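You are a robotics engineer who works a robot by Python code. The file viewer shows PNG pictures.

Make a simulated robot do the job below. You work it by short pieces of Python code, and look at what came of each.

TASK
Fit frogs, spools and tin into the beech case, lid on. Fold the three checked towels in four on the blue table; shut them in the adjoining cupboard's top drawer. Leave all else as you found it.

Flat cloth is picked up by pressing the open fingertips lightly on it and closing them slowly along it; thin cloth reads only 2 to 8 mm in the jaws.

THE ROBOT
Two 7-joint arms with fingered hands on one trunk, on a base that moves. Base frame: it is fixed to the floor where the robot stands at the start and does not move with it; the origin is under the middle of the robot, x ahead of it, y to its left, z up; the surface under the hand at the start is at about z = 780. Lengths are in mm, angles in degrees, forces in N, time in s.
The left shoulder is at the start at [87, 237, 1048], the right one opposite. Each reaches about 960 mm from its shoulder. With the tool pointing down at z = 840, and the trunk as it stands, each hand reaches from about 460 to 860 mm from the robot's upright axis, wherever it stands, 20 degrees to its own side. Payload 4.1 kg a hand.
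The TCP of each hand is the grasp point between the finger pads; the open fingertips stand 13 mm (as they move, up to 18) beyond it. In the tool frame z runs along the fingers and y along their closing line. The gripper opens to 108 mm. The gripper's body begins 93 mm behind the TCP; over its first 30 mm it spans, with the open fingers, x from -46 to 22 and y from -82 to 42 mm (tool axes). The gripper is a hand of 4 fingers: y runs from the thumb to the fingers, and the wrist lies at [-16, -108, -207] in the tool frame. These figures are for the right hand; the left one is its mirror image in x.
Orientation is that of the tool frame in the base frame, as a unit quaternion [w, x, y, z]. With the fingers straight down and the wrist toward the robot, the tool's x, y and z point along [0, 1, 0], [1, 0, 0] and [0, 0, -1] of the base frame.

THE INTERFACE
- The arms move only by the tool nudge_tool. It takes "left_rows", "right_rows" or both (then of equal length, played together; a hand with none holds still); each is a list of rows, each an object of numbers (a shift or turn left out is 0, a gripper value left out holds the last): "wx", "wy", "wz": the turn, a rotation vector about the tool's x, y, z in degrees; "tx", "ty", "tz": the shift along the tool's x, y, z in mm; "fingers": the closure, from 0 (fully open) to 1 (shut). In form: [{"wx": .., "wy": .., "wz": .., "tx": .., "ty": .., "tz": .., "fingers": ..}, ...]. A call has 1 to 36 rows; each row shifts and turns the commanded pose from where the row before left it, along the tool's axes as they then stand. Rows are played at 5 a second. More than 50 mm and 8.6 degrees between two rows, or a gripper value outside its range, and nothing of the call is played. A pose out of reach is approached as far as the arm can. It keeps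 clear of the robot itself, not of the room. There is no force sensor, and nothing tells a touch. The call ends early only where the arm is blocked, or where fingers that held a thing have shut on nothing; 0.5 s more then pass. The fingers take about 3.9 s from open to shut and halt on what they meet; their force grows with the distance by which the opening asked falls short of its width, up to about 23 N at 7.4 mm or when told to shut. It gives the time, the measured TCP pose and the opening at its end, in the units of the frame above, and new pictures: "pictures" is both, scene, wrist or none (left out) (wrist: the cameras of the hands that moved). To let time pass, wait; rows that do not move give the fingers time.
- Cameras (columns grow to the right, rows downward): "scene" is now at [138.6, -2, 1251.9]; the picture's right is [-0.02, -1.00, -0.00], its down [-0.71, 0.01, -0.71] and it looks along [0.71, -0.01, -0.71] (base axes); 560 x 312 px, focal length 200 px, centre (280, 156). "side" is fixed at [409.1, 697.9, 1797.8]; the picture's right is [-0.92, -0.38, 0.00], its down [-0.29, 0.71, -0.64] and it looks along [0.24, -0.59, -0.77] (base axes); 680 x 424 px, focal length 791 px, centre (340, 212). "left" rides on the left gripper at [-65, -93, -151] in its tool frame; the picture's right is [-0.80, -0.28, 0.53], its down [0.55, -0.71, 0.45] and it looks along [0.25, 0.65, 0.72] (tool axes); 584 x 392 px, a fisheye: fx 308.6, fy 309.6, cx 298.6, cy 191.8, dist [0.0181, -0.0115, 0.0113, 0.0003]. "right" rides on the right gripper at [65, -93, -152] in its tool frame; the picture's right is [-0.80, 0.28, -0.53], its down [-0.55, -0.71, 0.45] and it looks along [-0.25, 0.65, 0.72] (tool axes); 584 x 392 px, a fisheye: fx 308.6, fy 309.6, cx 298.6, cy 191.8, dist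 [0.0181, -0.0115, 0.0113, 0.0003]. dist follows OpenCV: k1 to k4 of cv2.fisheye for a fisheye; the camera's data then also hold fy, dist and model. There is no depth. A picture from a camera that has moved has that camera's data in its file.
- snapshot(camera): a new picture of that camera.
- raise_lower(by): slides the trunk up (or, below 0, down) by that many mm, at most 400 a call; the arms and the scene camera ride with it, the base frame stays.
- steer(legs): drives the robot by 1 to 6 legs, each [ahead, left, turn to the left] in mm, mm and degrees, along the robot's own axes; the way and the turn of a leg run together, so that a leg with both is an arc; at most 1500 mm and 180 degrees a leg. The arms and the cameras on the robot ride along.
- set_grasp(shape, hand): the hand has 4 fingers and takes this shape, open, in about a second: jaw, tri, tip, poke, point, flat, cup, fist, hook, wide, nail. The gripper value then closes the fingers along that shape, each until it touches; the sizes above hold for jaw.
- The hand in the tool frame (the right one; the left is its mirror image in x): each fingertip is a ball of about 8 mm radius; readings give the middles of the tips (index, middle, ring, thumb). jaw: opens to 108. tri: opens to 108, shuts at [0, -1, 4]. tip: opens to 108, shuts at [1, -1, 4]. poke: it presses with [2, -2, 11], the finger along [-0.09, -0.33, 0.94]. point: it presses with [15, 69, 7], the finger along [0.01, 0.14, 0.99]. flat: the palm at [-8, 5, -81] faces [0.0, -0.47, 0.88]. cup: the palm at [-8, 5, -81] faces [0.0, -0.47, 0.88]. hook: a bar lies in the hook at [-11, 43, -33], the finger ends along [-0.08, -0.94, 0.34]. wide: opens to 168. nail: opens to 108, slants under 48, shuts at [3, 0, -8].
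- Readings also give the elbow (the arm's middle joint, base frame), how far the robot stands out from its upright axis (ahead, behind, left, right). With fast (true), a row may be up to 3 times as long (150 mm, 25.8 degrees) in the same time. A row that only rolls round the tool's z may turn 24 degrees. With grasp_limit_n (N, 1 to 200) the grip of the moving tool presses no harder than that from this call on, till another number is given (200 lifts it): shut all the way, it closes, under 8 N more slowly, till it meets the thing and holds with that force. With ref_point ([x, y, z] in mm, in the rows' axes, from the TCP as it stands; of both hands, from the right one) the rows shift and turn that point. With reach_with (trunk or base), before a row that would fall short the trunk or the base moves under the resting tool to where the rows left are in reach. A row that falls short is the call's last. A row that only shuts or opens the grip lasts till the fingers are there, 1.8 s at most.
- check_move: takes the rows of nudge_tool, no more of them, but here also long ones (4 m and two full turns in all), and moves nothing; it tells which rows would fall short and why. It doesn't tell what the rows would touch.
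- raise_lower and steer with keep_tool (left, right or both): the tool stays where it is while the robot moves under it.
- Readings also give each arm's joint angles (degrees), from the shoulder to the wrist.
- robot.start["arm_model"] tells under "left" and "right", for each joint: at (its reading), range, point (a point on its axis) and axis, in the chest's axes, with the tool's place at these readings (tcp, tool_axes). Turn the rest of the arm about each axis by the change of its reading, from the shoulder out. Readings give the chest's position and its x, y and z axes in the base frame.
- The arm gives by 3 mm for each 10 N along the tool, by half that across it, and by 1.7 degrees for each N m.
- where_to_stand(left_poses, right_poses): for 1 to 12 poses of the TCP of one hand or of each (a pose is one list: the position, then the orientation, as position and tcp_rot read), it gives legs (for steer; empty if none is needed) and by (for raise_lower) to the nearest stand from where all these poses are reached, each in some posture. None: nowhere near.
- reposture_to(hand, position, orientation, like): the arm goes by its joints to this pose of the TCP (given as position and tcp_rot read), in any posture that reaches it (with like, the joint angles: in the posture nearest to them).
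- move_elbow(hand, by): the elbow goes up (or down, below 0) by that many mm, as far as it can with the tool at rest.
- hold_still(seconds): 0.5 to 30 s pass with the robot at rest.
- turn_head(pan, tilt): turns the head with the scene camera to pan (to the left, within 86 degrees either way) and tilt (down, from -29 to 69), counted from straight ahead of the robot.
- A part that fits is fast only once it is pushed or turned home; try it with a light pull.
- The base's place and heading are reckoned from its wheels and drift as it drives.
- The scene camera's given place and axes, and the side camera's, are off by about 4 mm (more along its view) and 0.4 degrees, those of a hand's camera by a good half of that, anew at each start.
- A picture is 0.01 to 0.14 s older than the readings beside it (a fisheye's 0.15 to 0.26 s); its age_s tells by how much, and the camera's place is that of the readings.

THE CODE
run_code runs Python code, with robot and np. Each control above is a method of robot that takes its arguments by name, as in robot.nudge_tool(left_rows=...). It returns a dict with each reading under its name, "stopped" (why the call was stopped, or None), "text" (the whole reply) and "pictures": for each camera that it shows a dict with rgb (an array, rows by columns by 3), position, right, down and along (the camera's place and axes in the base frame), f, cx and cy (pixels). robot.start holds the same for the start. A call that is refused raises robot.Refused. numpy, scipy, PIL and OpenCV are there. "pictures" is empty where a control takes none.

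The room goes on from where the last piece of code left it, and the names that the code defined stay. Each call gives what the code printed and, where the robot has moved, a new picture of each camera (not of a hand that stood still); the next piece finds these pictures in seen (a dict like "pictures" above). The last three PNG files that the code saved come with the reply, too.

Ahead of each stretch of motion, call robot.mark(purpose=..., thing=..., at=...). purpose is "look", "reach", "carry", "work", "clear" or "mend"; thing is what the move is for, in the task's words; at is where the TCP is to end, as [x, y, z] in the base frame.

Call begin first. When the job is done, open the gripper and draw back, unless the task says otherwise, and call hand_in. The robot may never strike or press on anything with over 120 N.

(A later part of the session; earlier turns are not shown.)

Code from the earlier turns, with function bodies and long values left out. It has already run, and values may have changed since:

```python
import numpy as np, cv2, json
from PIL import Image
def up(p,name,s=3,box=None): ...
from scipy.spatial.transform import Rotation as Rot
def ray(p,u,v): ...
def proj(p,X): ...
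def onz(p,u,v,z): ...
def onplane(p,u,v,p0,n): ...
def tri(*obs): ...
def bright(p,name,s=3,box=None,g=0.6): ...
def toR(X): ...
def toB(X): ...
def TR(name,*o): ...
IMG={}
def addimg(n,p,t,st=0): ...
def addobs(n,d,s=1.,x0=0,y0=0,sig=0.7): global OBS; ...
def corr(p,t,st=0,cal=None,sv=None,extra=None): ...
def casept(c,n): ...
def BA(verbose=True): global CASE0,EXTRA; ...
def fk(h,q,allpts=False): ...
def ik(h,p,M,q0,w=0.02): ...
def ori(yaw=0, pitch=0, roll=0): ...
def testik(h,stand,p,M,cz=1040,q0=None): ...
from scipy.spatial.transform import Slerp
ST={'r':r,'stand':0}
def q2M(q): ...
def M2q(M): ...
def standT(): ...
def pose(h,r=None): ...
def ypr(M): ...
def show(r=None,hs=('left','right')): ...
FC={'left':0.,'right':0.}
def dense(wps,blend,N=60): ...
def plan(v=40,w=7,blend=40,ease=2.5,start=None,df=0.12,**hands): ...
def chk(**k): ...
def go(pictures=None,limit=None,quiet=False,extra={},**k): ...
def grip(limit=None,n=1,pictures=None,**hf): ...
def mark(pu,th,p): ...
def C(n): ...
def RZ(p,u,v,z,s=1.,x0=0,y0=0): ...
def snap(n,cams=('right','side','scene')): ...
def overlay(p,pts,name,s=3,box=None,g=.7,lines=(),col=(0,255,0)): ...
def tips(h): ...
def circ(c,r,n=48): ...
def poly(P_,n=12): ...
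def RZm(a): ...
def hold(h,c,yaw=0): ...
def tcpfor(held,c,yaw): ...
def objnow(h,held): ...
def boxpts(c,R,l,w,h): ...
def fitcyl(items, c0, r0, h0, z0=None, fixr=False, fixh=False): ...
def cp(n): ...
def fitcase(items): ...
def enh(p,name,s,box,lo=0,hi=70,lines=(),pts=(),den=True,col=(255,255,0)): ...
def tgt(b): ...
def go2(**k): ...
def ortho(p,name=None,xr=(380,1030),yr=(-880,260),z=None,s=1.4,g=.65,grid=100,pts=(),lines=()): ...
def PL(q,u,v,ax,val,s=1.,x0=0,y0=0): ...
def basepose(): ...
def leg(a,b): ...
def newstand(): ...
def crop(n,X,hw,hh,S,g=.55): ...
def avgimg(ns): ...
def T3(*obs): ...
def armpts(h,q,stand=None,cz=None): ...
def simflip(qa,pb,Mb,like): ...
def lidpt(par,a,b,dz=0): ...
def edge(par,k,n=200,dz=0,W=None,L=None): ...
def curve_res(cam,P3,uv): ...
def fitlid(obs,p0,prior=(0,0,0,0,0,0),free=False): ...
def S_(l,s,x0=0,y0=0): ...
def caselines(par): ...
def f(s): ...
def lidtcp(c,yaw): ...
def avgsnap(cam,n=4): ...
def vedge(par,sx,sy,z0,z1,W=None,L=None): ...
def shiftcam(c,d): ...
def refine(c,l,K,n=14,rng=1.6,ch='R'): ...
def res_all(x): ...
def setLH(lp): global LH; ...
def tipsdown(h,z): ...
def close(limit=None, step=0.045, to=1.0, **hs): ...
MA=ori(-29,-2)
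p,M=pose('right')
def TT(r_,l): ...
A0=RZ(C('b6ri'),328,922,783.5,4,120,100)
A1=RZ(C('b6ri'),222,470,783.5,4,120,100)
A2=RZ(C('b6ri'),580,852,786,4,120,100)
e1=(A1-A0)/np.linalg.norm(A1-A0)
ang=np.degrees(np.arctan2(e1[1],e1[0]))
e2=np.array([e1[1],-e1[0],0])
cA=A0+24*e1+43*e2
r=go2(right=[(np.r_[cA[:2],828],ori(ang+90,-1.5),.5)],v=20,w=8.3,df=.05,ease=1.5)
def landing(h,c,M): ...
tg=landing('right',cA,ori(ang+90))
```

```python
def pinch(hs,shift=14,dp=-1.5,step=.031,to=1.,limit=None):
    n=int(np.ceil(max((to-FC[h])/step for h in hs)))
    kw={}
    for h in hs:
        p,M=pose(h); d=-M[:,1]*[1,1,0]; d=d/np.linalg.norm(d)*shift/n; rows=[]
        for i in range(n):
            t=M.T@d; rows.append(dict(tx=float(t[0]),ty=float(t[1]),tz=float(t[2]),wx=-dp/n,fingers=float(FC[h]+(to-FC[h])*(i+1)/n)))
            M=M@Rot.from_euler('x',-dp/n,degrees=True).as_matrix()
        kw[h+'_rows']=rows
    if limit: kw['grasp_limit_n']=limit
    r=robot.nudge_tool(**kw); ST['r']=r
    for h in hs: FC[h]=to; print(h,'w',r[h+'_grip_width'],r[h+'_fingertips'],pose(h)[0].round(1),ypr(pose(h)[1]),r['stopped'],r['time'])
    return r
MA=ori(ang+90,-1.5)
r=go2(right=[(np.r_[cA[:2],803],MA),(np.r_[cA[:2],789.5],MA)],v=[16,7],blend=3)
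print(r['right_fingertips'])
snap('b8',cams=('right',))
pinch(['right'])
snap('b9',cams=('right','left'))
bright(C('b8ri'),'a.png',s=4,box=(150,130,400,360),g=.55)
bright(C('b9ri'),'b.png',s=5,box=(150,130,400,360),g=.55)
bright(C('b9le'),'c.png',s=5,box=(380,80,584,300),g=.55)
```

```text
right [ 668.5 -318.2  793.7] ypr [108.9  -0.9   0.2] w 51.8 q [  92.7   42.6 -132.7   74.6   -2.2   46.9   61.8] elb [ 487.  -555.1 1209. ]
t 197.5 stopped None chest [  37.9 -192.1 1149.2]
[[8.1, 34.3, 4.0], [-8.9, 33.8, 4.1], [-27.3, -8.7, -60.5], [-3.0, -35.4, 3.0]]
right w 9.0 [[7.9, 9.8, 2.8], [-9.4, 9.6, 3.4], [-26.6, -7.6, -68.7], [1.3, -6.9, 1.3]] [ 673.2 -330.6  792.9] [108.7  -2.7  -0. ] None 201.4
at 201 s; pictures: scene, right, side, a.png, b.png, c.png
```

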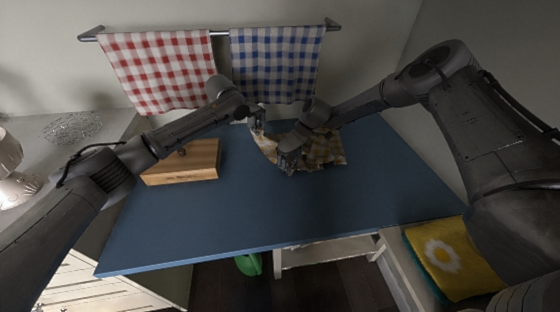

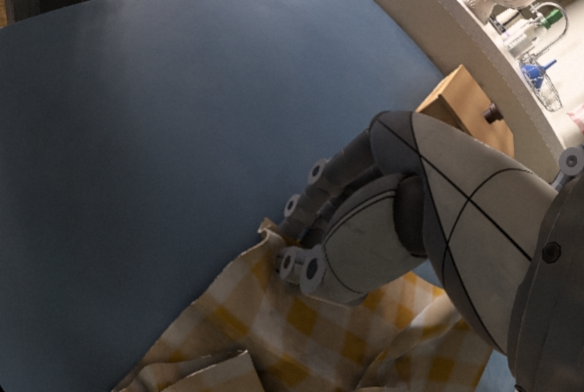

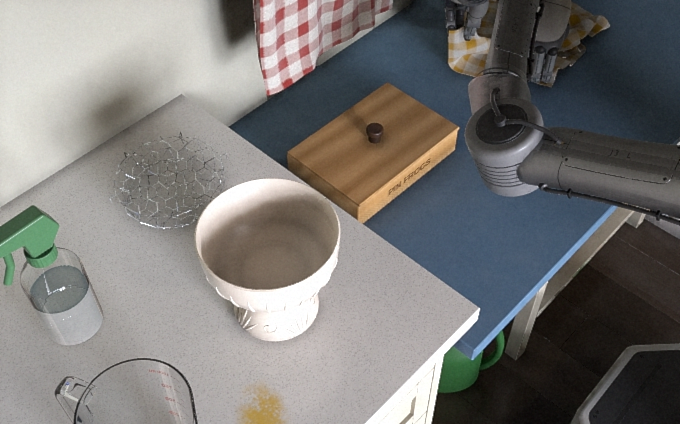

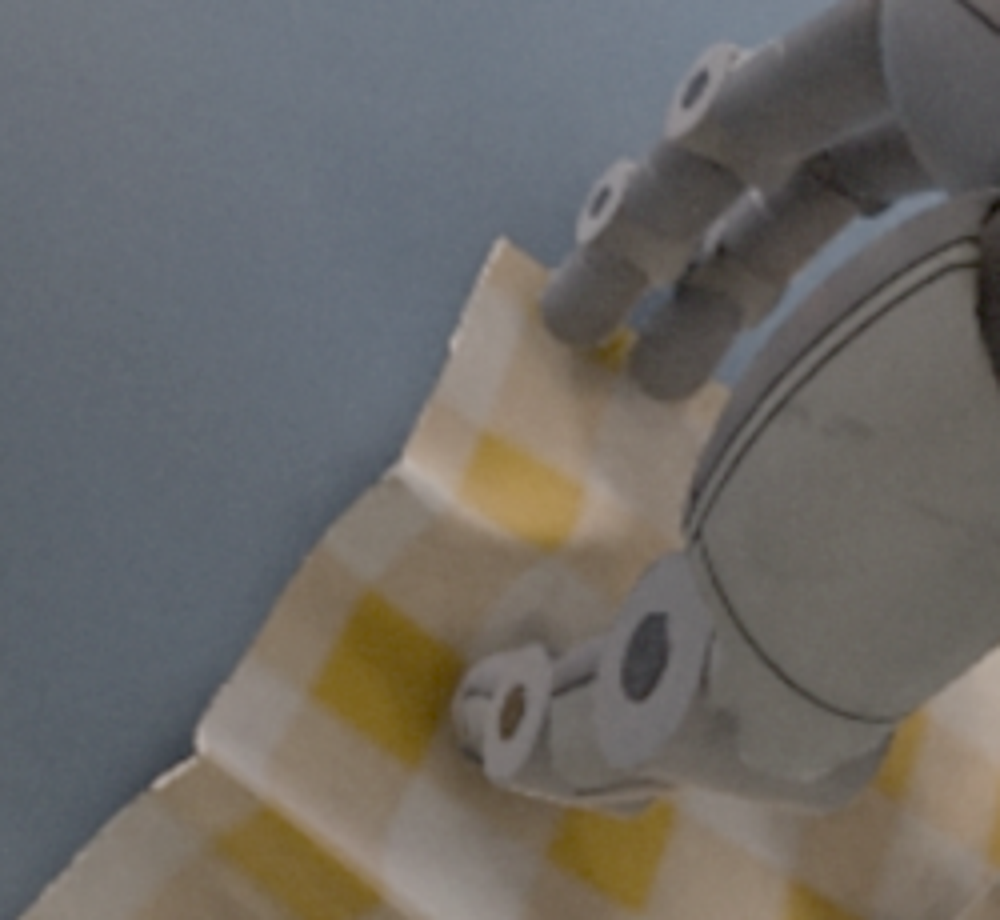

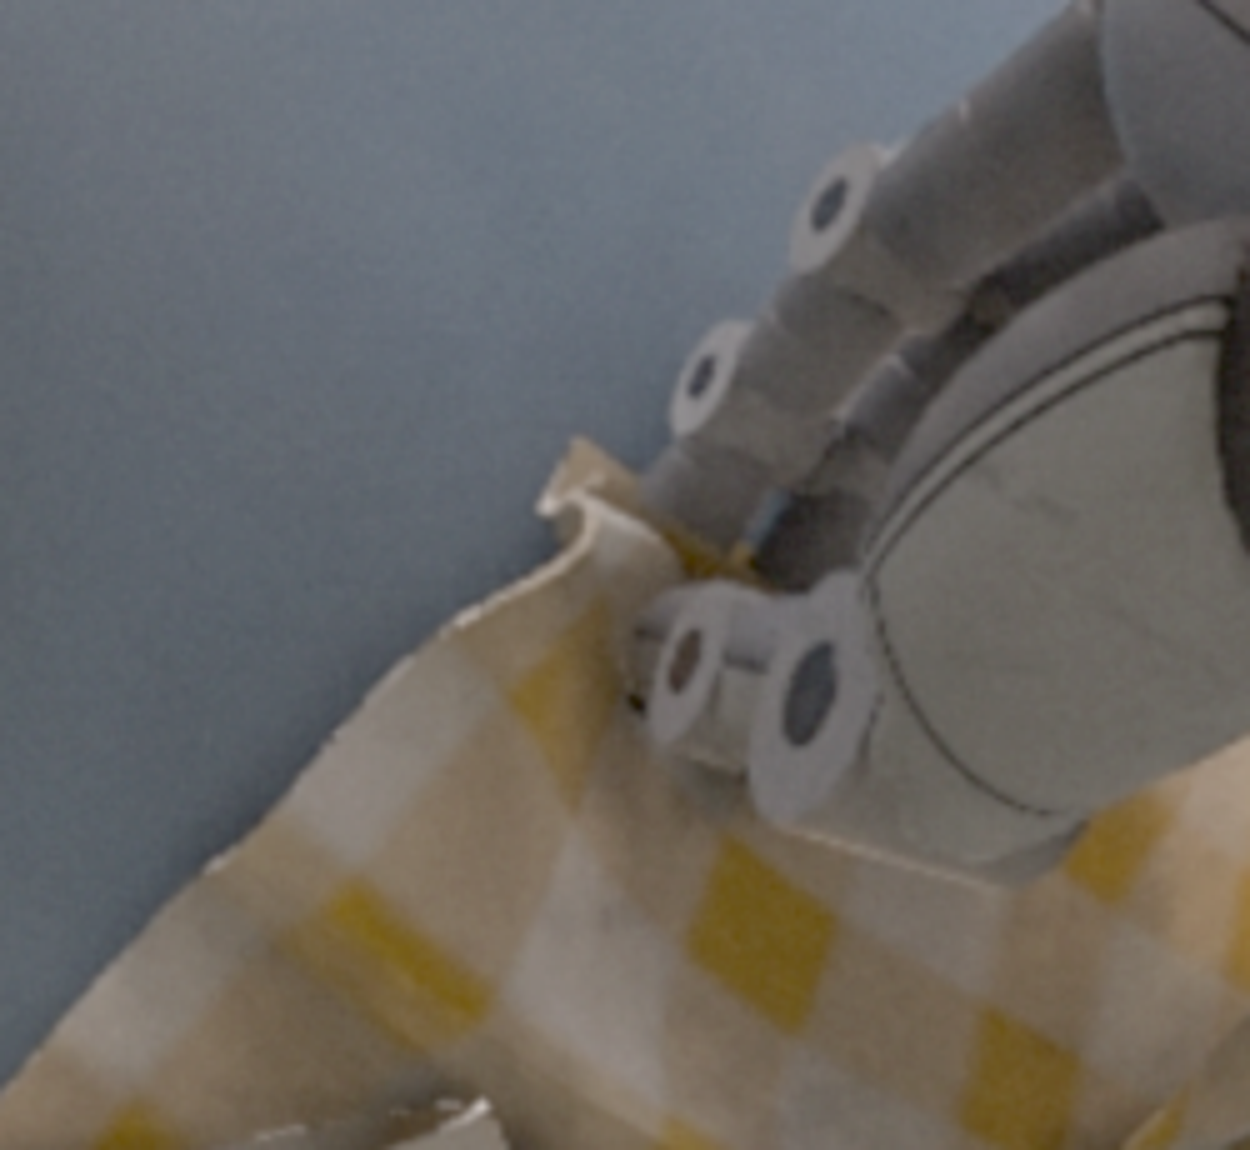

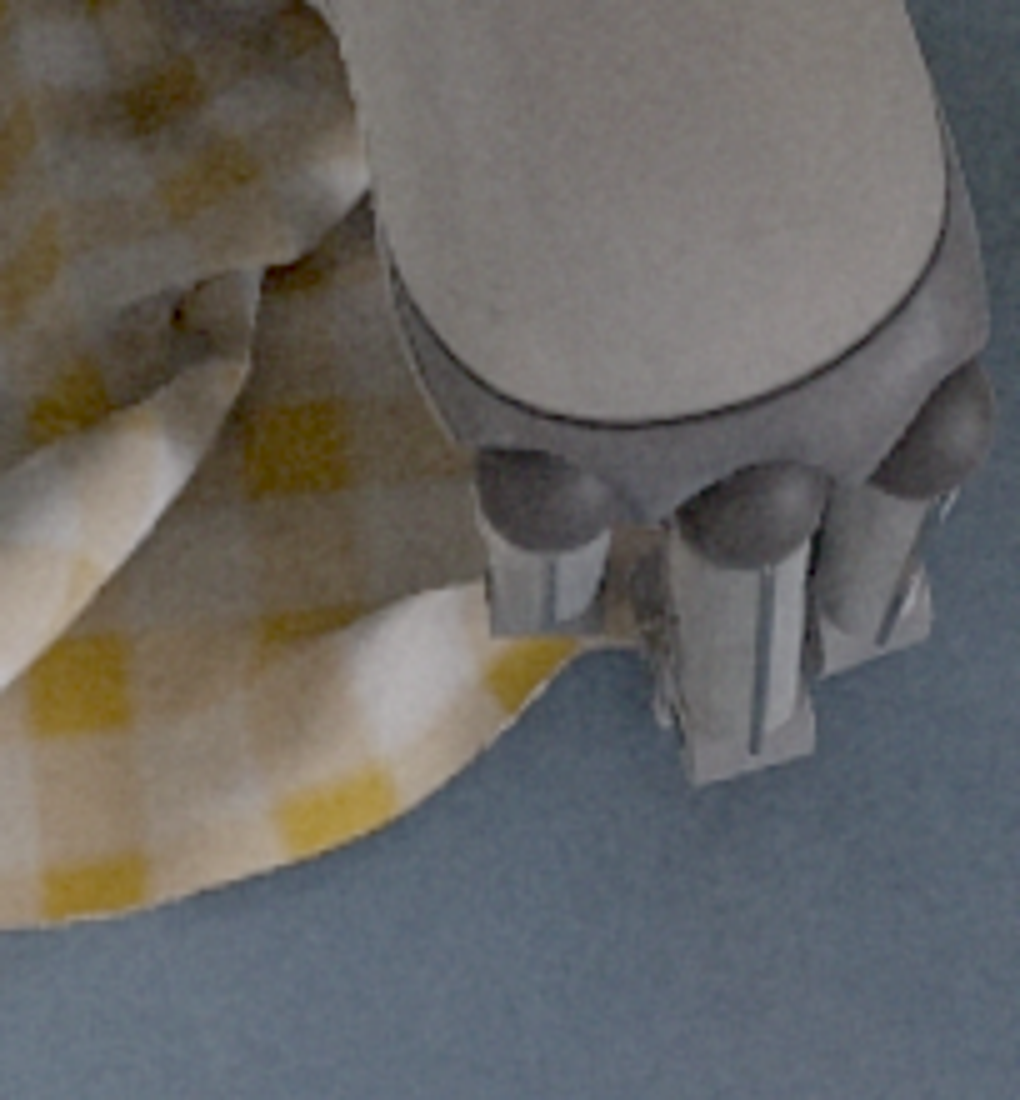

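```python
T=[cv2.resize((((np.asarray(IMG[n][0]['rgb'])/255.)**.6)*255).astype(np.uint8),None,fx=1.3,fy=1.3) for n in ('H1','H2','H3','sc')]
Image.fromarray(np.vstack([np.hstack(T[:2]),np.hstack(T[2:])])).save('a.png')
rows,path=plan(right=[((520,-300,1100),ori(85,30))],left=[((740,-280,1100),ori(-10,30))],v=40)
t=robot.check_move(**rows); print({k:v for k,v in t.items() if k!='pictures'})
```

```text
{'stopped': None, 'text': 'every row is in reach\nleft fingertips at the last pose, as now bent (base frame): [[605.0, -532.0, 1102.0], [611.0, -515.0, 1101.0], [614.0, -497.0, 1102.0], [593.0, -519.0, 1098.0]]\nright fingertips at the last pose, as now bent (base frame): [[380.0, -448.0, 1099.0], [395.0, -456.0, 1099.0], [390.0, -508.0, 1153.0], [378.0, -465.0, 1093.0]]', 'every row is in reach': '', 'left fingertips at the last pose, as now bent (base frame)': [[605.0, -532.0, 1102.0], [611.0, -515.0, 1101.0], [614.0, -497.0, 1102.0], [593.0, -519.0, 1098.0]], 'right fingertips at the last pose, as now bent (base frame)': [[380.0, -448.0, 1099.0], [395.0, -456.0, 1099.0], [390.0, -508.0, 1153.0], [378.0, -465.0, 1093.0]]}
at 201 s; pictures: scene, side, a.png
```

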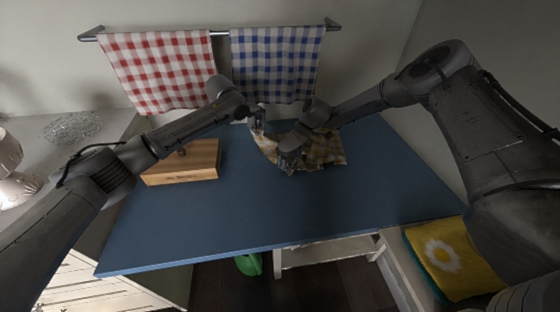

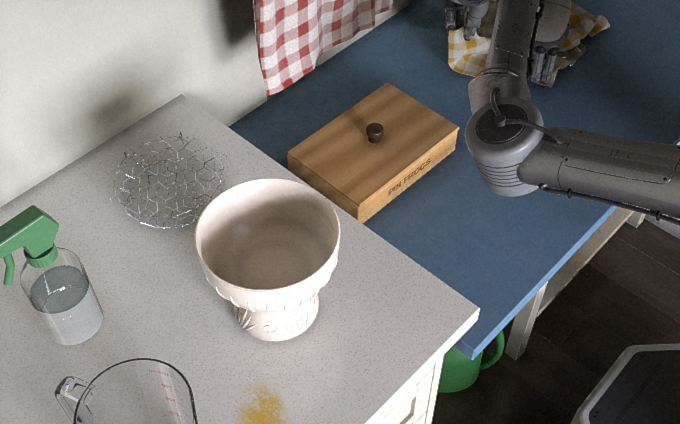

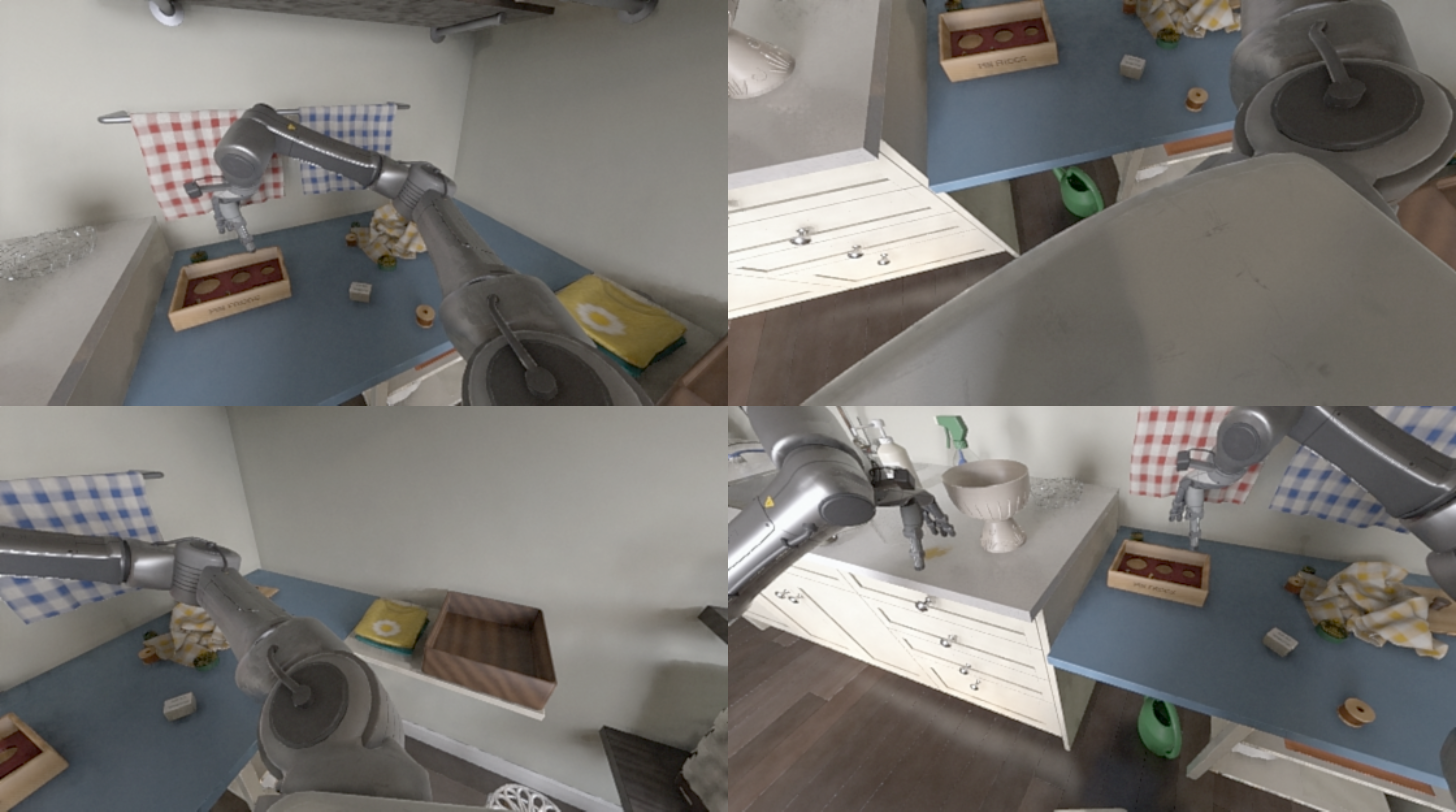

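```python
def simarm(h,wps,q0=None,n=6):
    q=np.array(ST['r'][h+'_joint angles']) if q0 is None else q0; p0,M0=pose(h); bp=basepose(); cz=ST['r']['chest position'][2]
    for p1,M1 in wps:
        sl=Slerp([0,1],Rot.from_matrix([M0,M1]))
        for t in np.linspace(0,1,n+1)[1:]:
            q,e,pts=testik(h,bp,p0+(np.array(p1)-p0)*t,sl(t).as_matrix(),cz,q)
        print(h,np.round(p1),'q',q.round(),'e',round(e,1),'el',pts[3].round(),'wr',pts[5].round()); p0,M0=np.array(p1,float),M1
    return q
Rw=[((640,-320,880),ori(105,5)),((520,-230,1080),ori(100,30)),((440,-140,1310),ori(100,50))]
Lw=[((785,-228,915),ori(-40,5)),((755,-200,1080),ori(-35,20)),((700,-140,1310),ori(-35,22))]
simarm('right',Rw+[((540,-390,1040),ori(95,20)),((545,-160,800),ori(90,0))]);simarm('left',Lw+[((800,-390,1040),ori(-30,20)),((805,-160,800),ori(-20,0))])
mark('carry','yellow towel',(520,-230,1080))
r=go2(right=Rw[:2],left=Lw[:2],v=[22,32],blend=40)
print(r['left_fingertips'],r['right_fingertips'])
```

```text
right [ 640 -320  880] q [  95.   54. -124.   84.   -8.   48.   70.] e 0.0 el [ 454. -612. 1245.] wr [ 688. -437. 1077.]
right [ 520 -230 1080] q [  99.   71. -108.  116.    6.   37.   76.] e 0.0 el [ 380. -688. 1290.] wr [ 570. -421. 1205.]
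right [ 440 -140 1310] q [103.  71. -82. 126.  29.  25.  81.] e 0.0 el [ 374. -678. 1322.] wr [ 495. -362. 1360.]
right [ 540 -390 1040] q [  98.   85. -114.  108.  -10.   51.   80.] e 0.0 el [ 304. -745. 1287.] wr [ 571. -560. 1197.]
right [ 545 -160  800] q [  96.   37. -127.  103.  -12.    7.   96.] e 0.0 el [ 497. -516. 1226.] wr [ 561. -268. 1007.]
left [ 785 -228  915] q [ 67.  25. -56.  85.  51. -62.  27.] e 0.0 el [ 477.  117. 1043.] wr [ 699. -135. 1112.]
left [ 755 -200 1080] q [ 68.  35. -46. 105.  44. -68.  40.] e 0.0 el [ 471.  174. 1077.] wr [ 623.  -88. 1237.]
left [ 700 -140 1310] q [ 86.  45. -33. 106.  67. -83.  39.] e 0.0 el [ 468.  201. 1221.] wr [ 564.  -25. 1461.]
left [ 800 -390 1040] q [ 79.  10. -58.  74.  32. -61.  51.] e 0.0 el [ 495.   -8. 1096.] wr [ 659. -290. 1197.]
left [ 805 -160  800] q [ 60.  25. -61.  77.  39. -61.  44.] e 0.0 el [458. 124. 998.] wr [ 709. -108. 1007.]
right [ 520.1 -230.4 1077.4] ypr [100.   29.7   0.3] w 4.2 q [  99.1   71.3 -107.3  117.     4.8   36.6   76.9] elb [ 379.9 -688.8 1289. ]
left [ 755.7 -200.8 1079.6] ypr [-35.4  19.8  -0.2] w 6.4 q [ 68.1  35.2 -45.6 106.4  44.7 -68.7  40.6] elb [ 469.5  177.8 1079. ]
t 204.9 stopped None chest [  38.2 -192.2 1149.4]
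[[-6.9, 15.4, 4.7], [10.1, 10.7, 3.8], [27.8, 5.8, 0.3], [-1.7, -1.5, -0.1]] [[8.0, 10.1, 4.5], [-9.1, 9.1, 3.4], [-27.3, -5.5, -70.6], [0.9, -7.0, 2.6]]
at 205 s; pictures: scene, right, left, side
```

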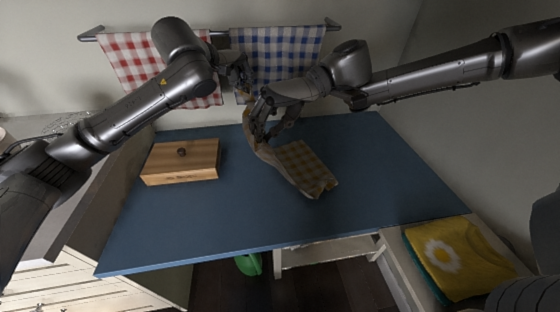

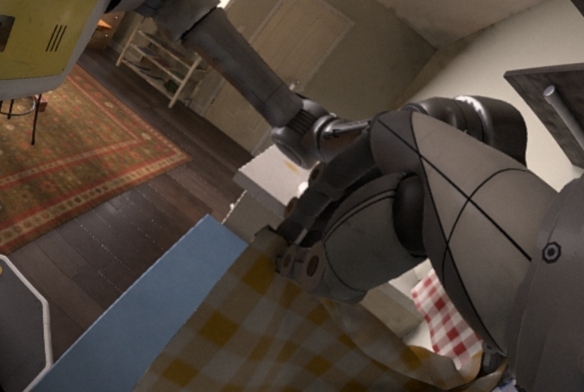

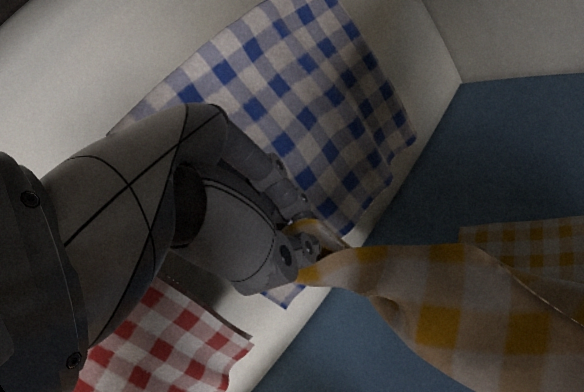

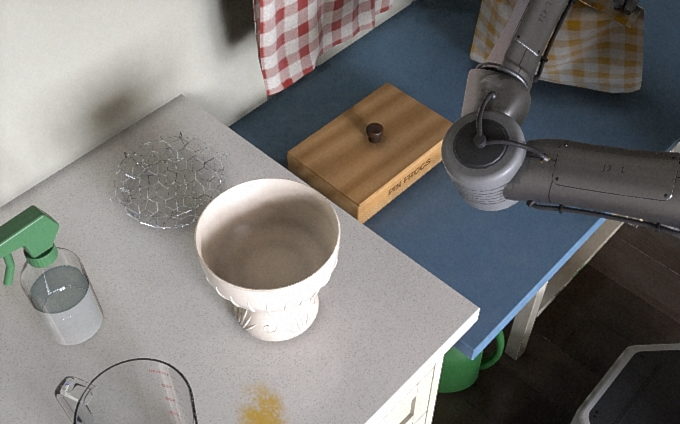

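```python
snap('c1',cams=('right','left','side','scene'))
bright(dict(rgb=avgsnap('scene')),'a.png',s=8,box=(210,60,370,210),g=.55)
bright(C('c1si'),'b.png',s=5.5,box=(450,0,680,130),g=.65)
bright(C('c1le'),'c.png',s=4,box=(260,180,584,392),g=.5)
```

```text
at 206 s; pictures: a.png, b.png, c.png
```

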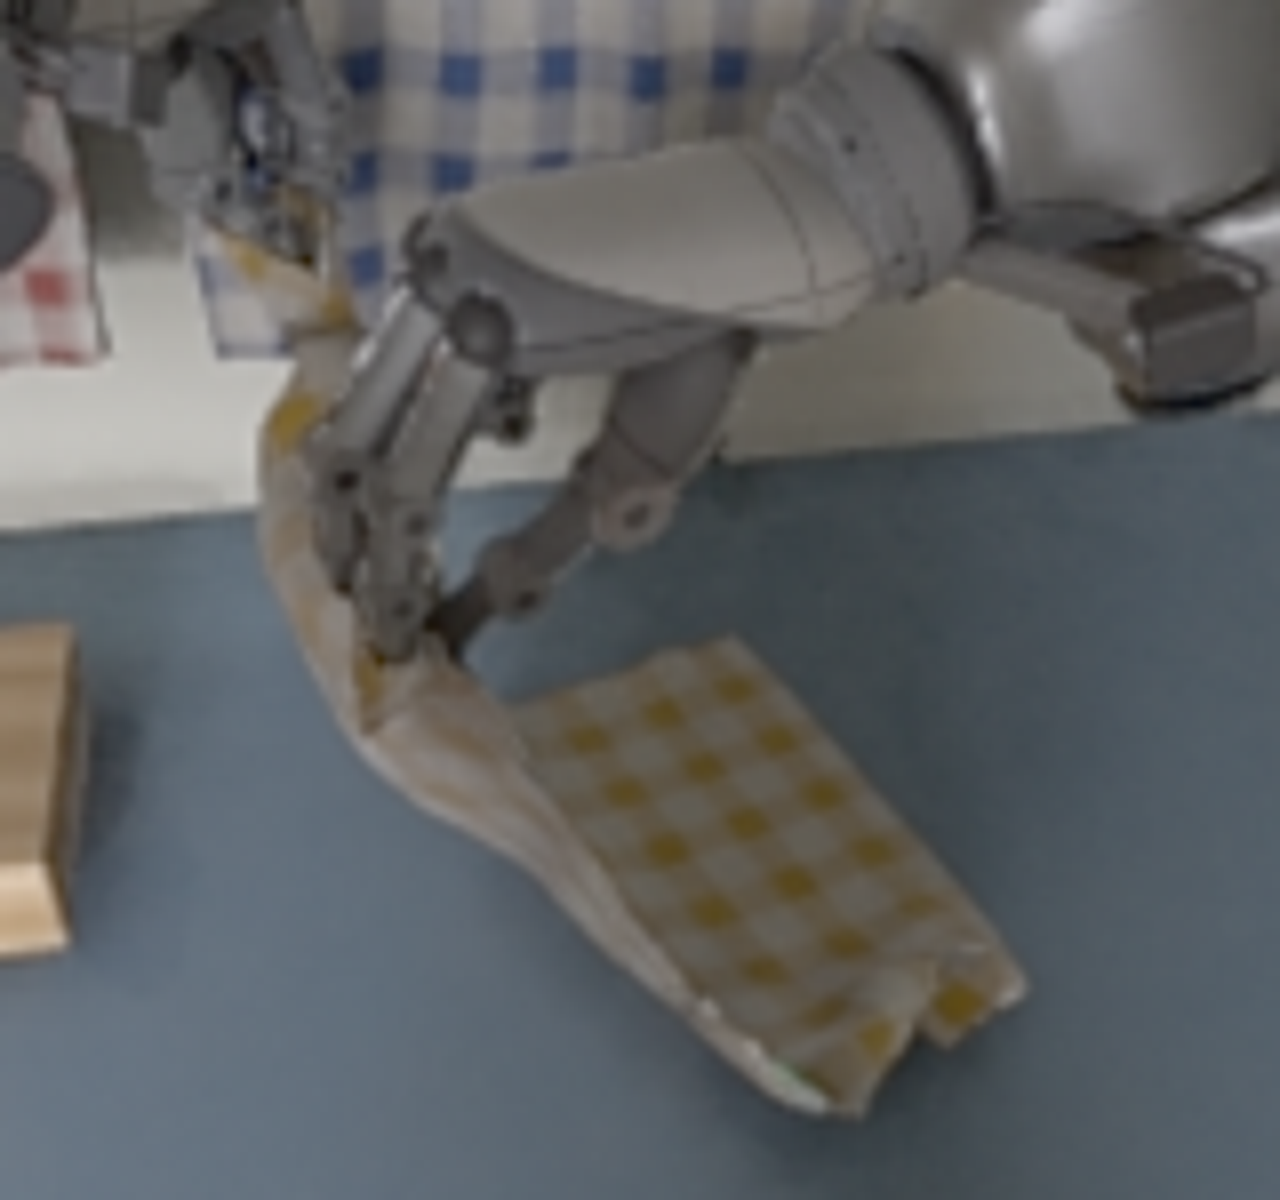

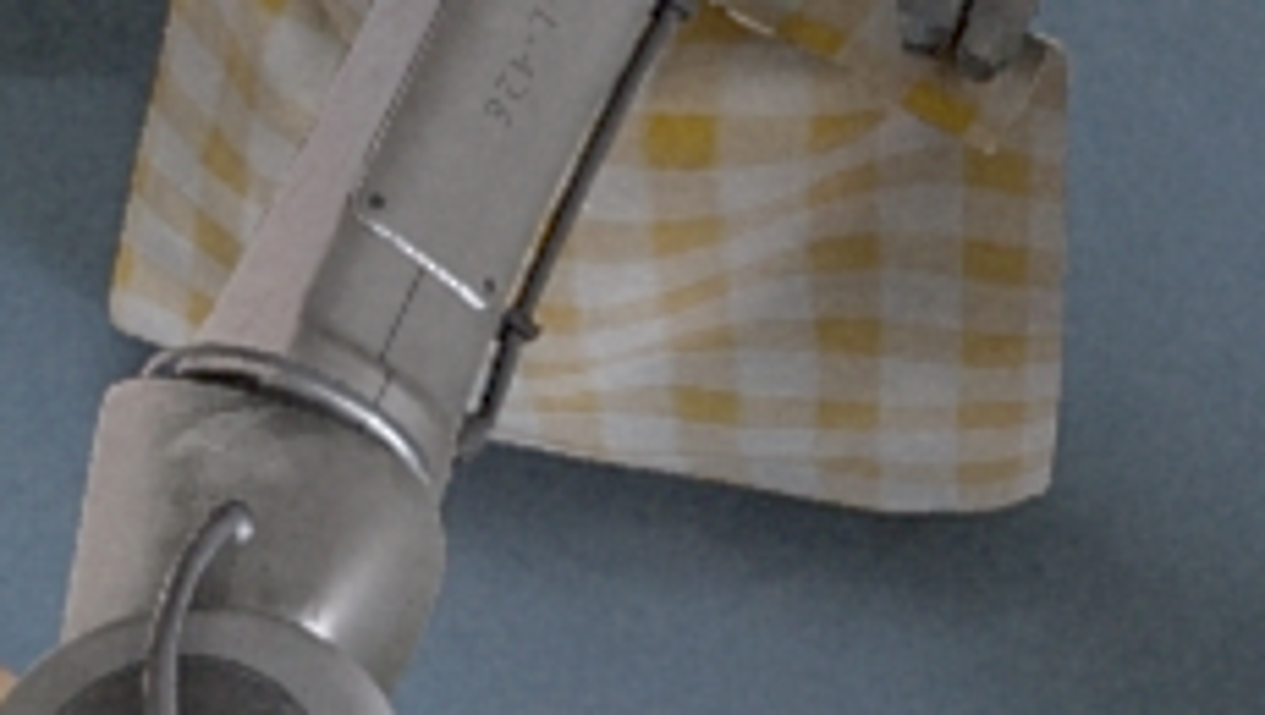

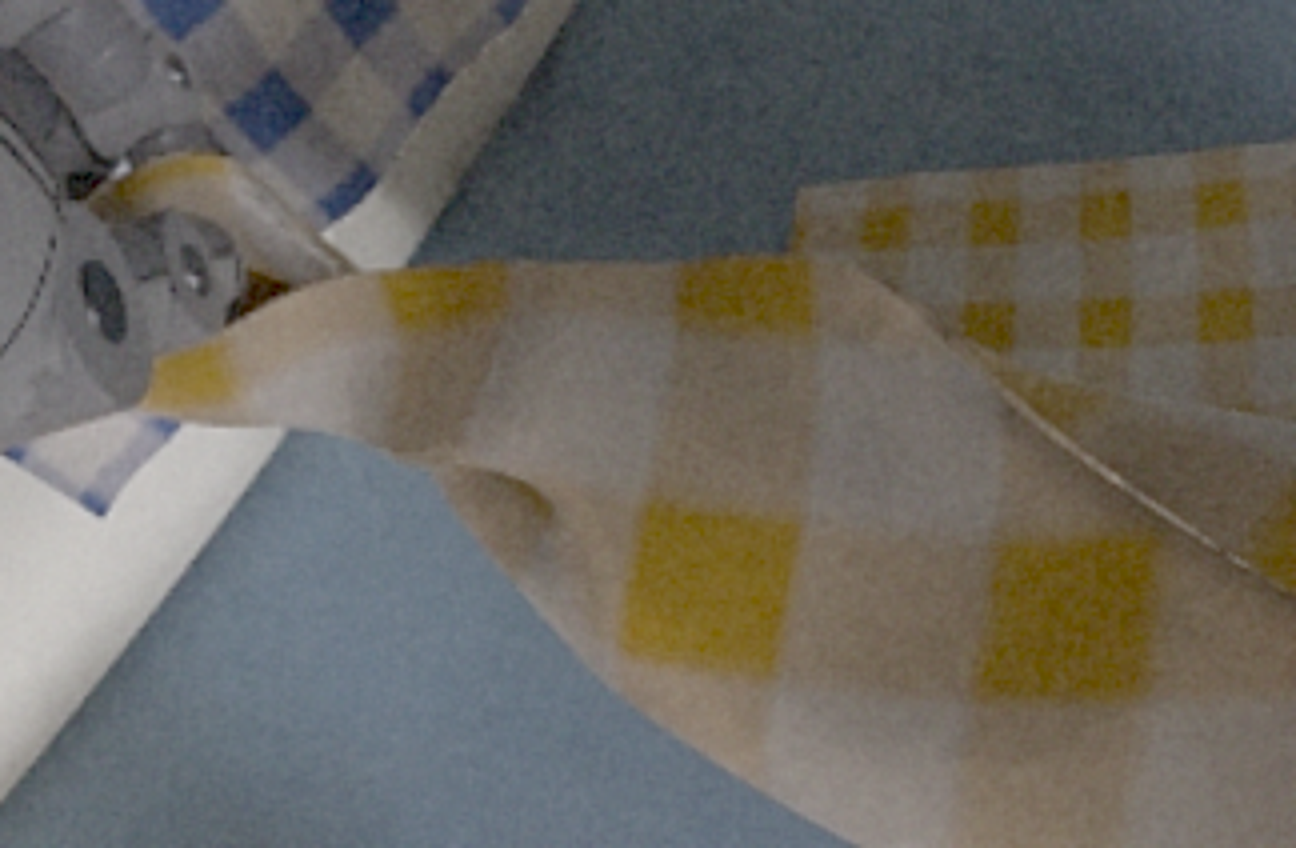

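```python
sc=dict(C('c1sc')); sc['rgb']=avgsnap('scene')
ortho(sc,'a.png',xr=(460,900),yr=(-560,-120),s=2.5,grid=50,g=.55)
for uv in ((730,637),(1025,990),(945,1045),(860,1115),(735,688),(775,740),(825,793),(872,850),(918,903),(665,715),(590,740)): print(uv,RZ(sc,*uv,784,8,210,60).round())
le=C('c1le')
for uv in ((800,186),(885,228),(993,222),(1105,213),(1222,203),(1105,322)): print(uv,RZ(le,*uv,784,4,260,180).round())
bright(sc,'b.png',s=20,box=(290,160,350,210),g=.5)
```

```text
(730, 637) [ 841. -417.  784.]
(1025, 990) [ 578. -488.  784.]
(945, 1045) [ 555. -443.  784.]
(860, 1115) [ 527. -396.  784.]
(735, 688) [ 799. -409.  784.]
(775, 740) [ 755. -420.  784.]
(825, 793) [ 713. -435.  784.]
(872, 850) [ 672. -446.  784.]
(918, 903) [ 635. -457.  784.]
(665, 715) [ 784. -367.  784.]
(590, 740) [ 771. -325.  784.]
(800, 186) [ 845. -428.  784.]
(885, 228) [ 800. -417.  784.]
(993, 222) [ 757. -429.  784.]
(1105, 213) [ 715. -441.  784.]
(1222, 203) [ 671. -454.  784.]
(1105, 322) [ 701. -398.  784.]
at 206 s; pictures: a.png, b.png
```

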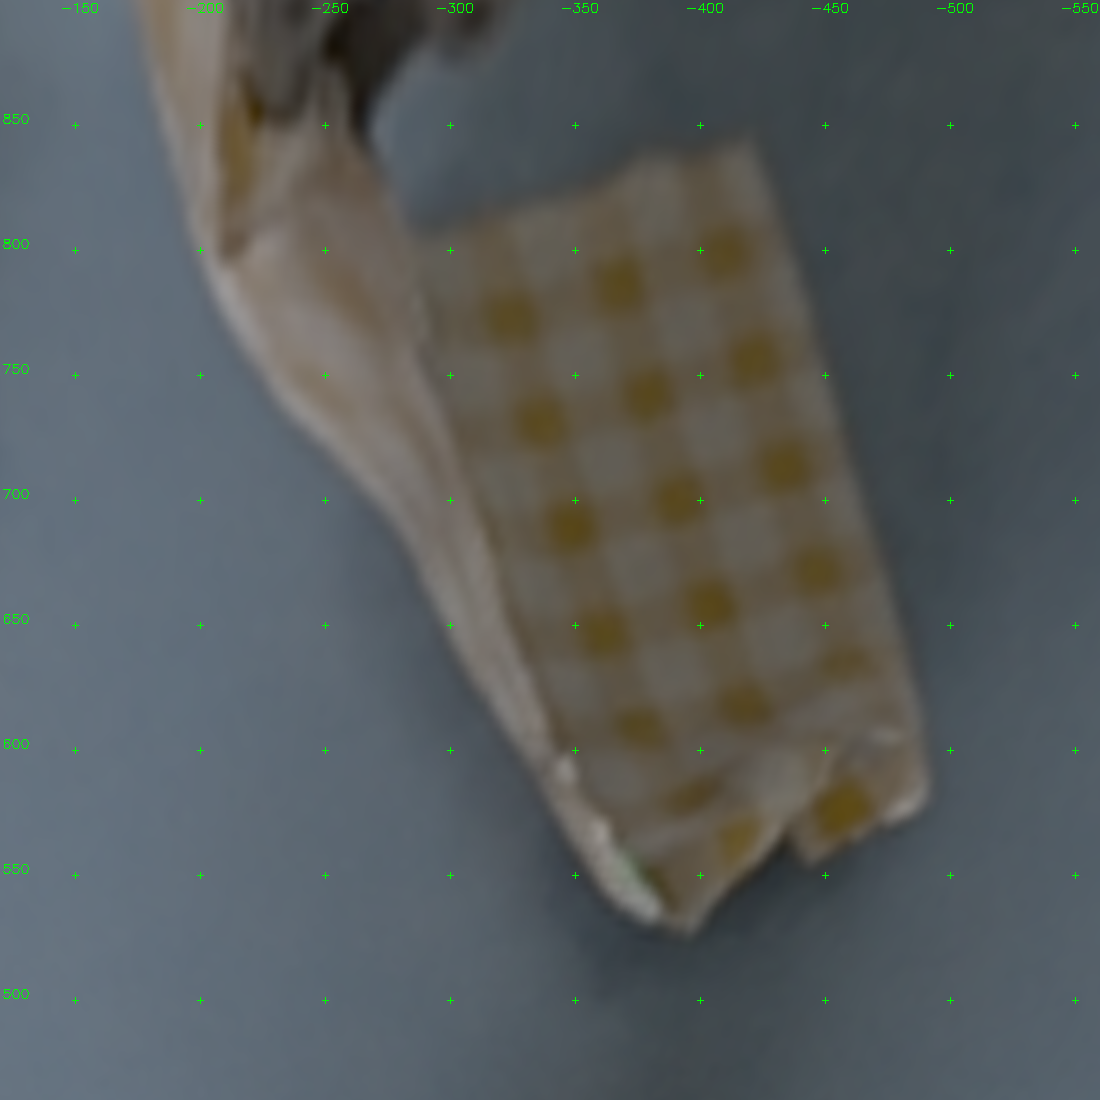

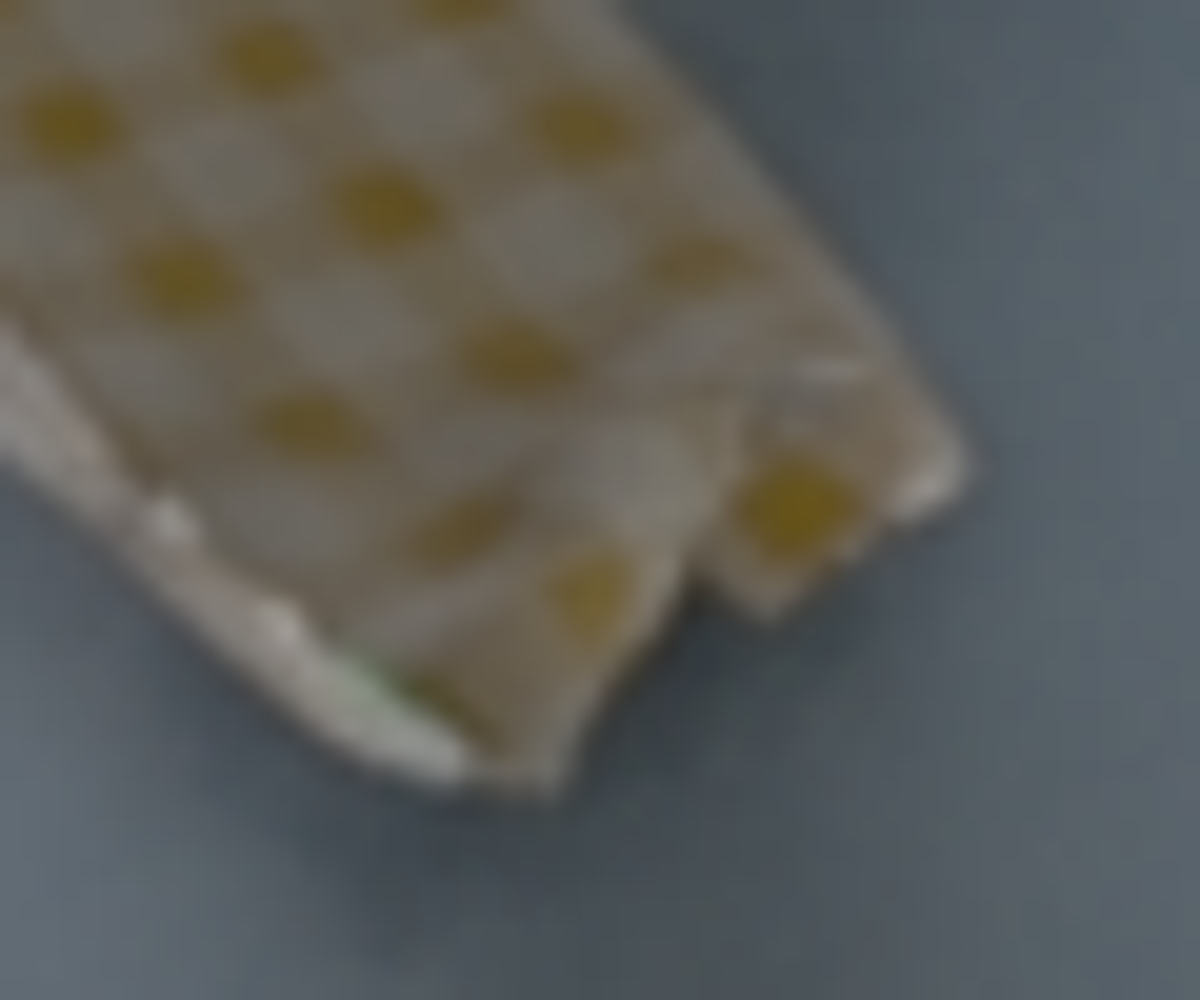

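```python
Rw=[((460,-150,1265),ori(100,48))]; Lw=[((728,-140,1265),ori(-33,24))]
simarm('right',Rw);simarm('left',Lw)
mark('carry','yellow towel',Rw[0][0])
r=go2(right=Rw,left=Lw,v=28)
print(r['left_fingertips'],r['right_fingertips'])
snap('c2',cams=('right','left','side','scene'))
bright(dict(rgb=avgsnap('scene')),'a.png',s=5,box=(150,0,400,230),g=.55)
```

```text
right [ 460 -150 1265] q [100.  71. -85. 125.  25.  27.  79.] e 0.0 el [ 379. -682. 1305.] wr [ 515. -370. 1323.]
left [ 728 -140 1265] q [ 81.  44. -35. 107.  59. -78.  40.] e 0.0 el [ 469.  206. 1185.] wr [ 583.  -27. 1410.]
right [ 459.8 -149.7 1264.1] ypr [99.6 48.1  0.1] w 3.5 q [ 99.8  71.2 -84.6 126.4  25.5  25.7  78.6] elb [ 378.8 -682.8 1304. ]
left [ 726.7 -139.8 1264.7] ypr [-33.   23.9   0.4] w 5.4 q [ 80.7  43.9 -34.3 108.5  59.  -79.3  40.3] elb [ 467.8  208.1 1184. ]
t 208.8 stopped None chest [  37.8 -191.8 1149.8]
[[-7.3, 13.8, 5.5], [9.8, 11.7, 3.4], [27.8, 5.8, 0.3], [-1.8, -2.5, -0.2]] [[8.0, 10.1, 4.5], [-8.1, 7.7, 3.6], [-27.3, -5.5, -70.6], [0.9, -7.0, 2.6]]
at 209 s; pictures: scene, right, left, side, a.png
```

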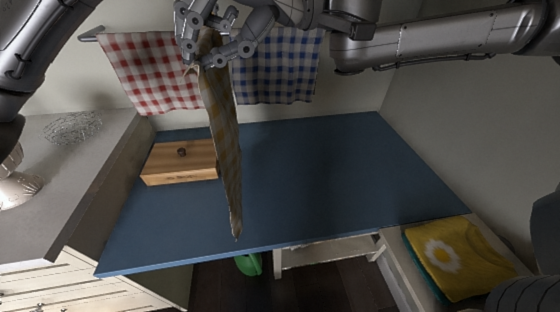

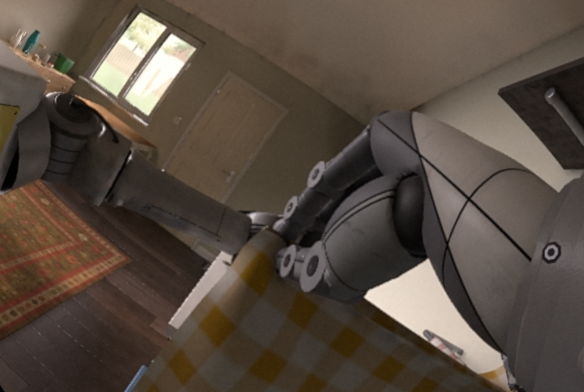

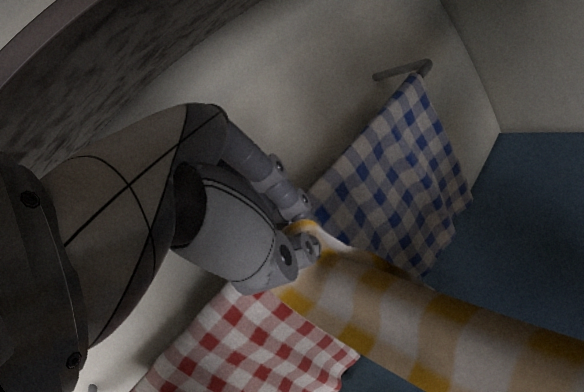

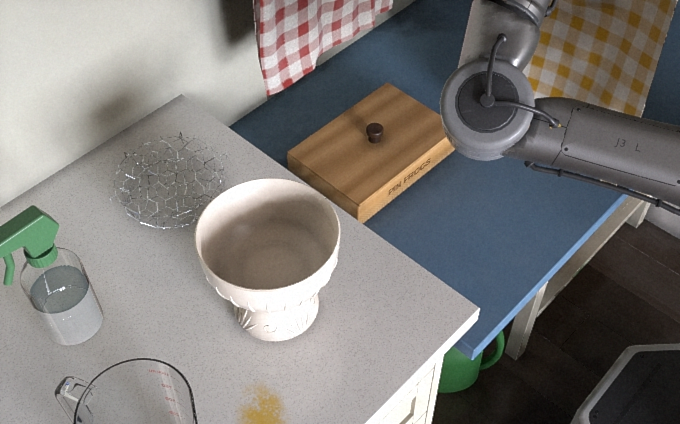

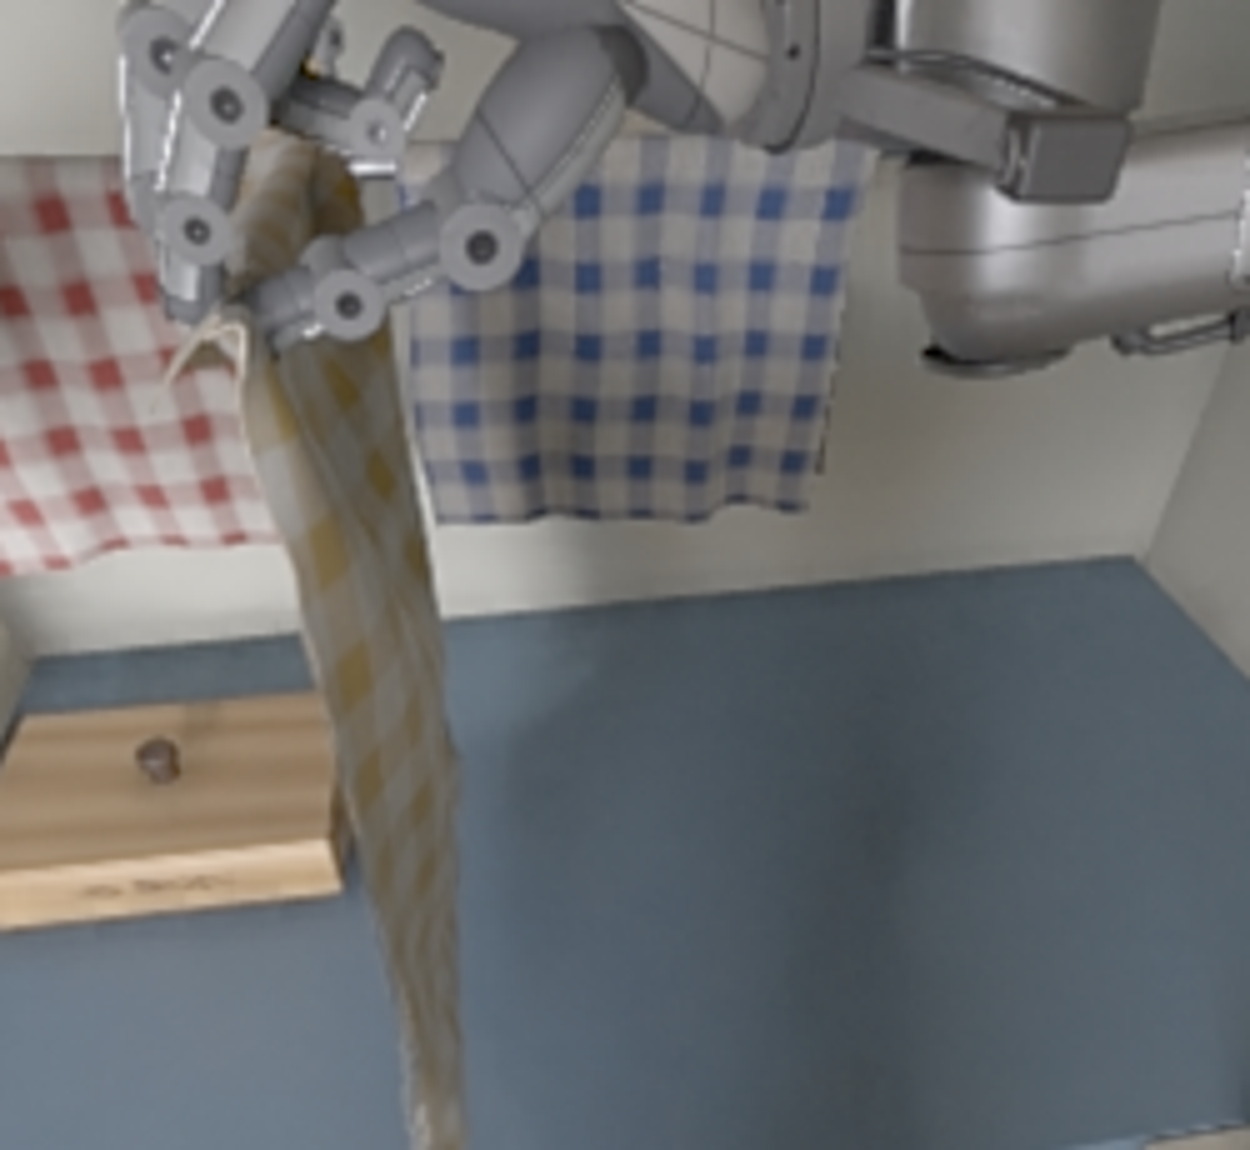

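```python
snap('c3',cams=('right','left','side','scene'))
bright(C('c3sc'),'a.png',s=9,box=(200,130,280,255),g=.55)
bright(C('c3si'),'b.png',s=5.5,box=(450,0,680,150),g=.65)
print(np.abs(np.asarray(IMG['c3si'][0]['rgb']).astype(int)-np.asarray(IMG['c2si'][0]['rgb']))[60:130,600:660].mean())
```

```text
4.521825396825397
at 213 s; pictures: a.png, b.png
```

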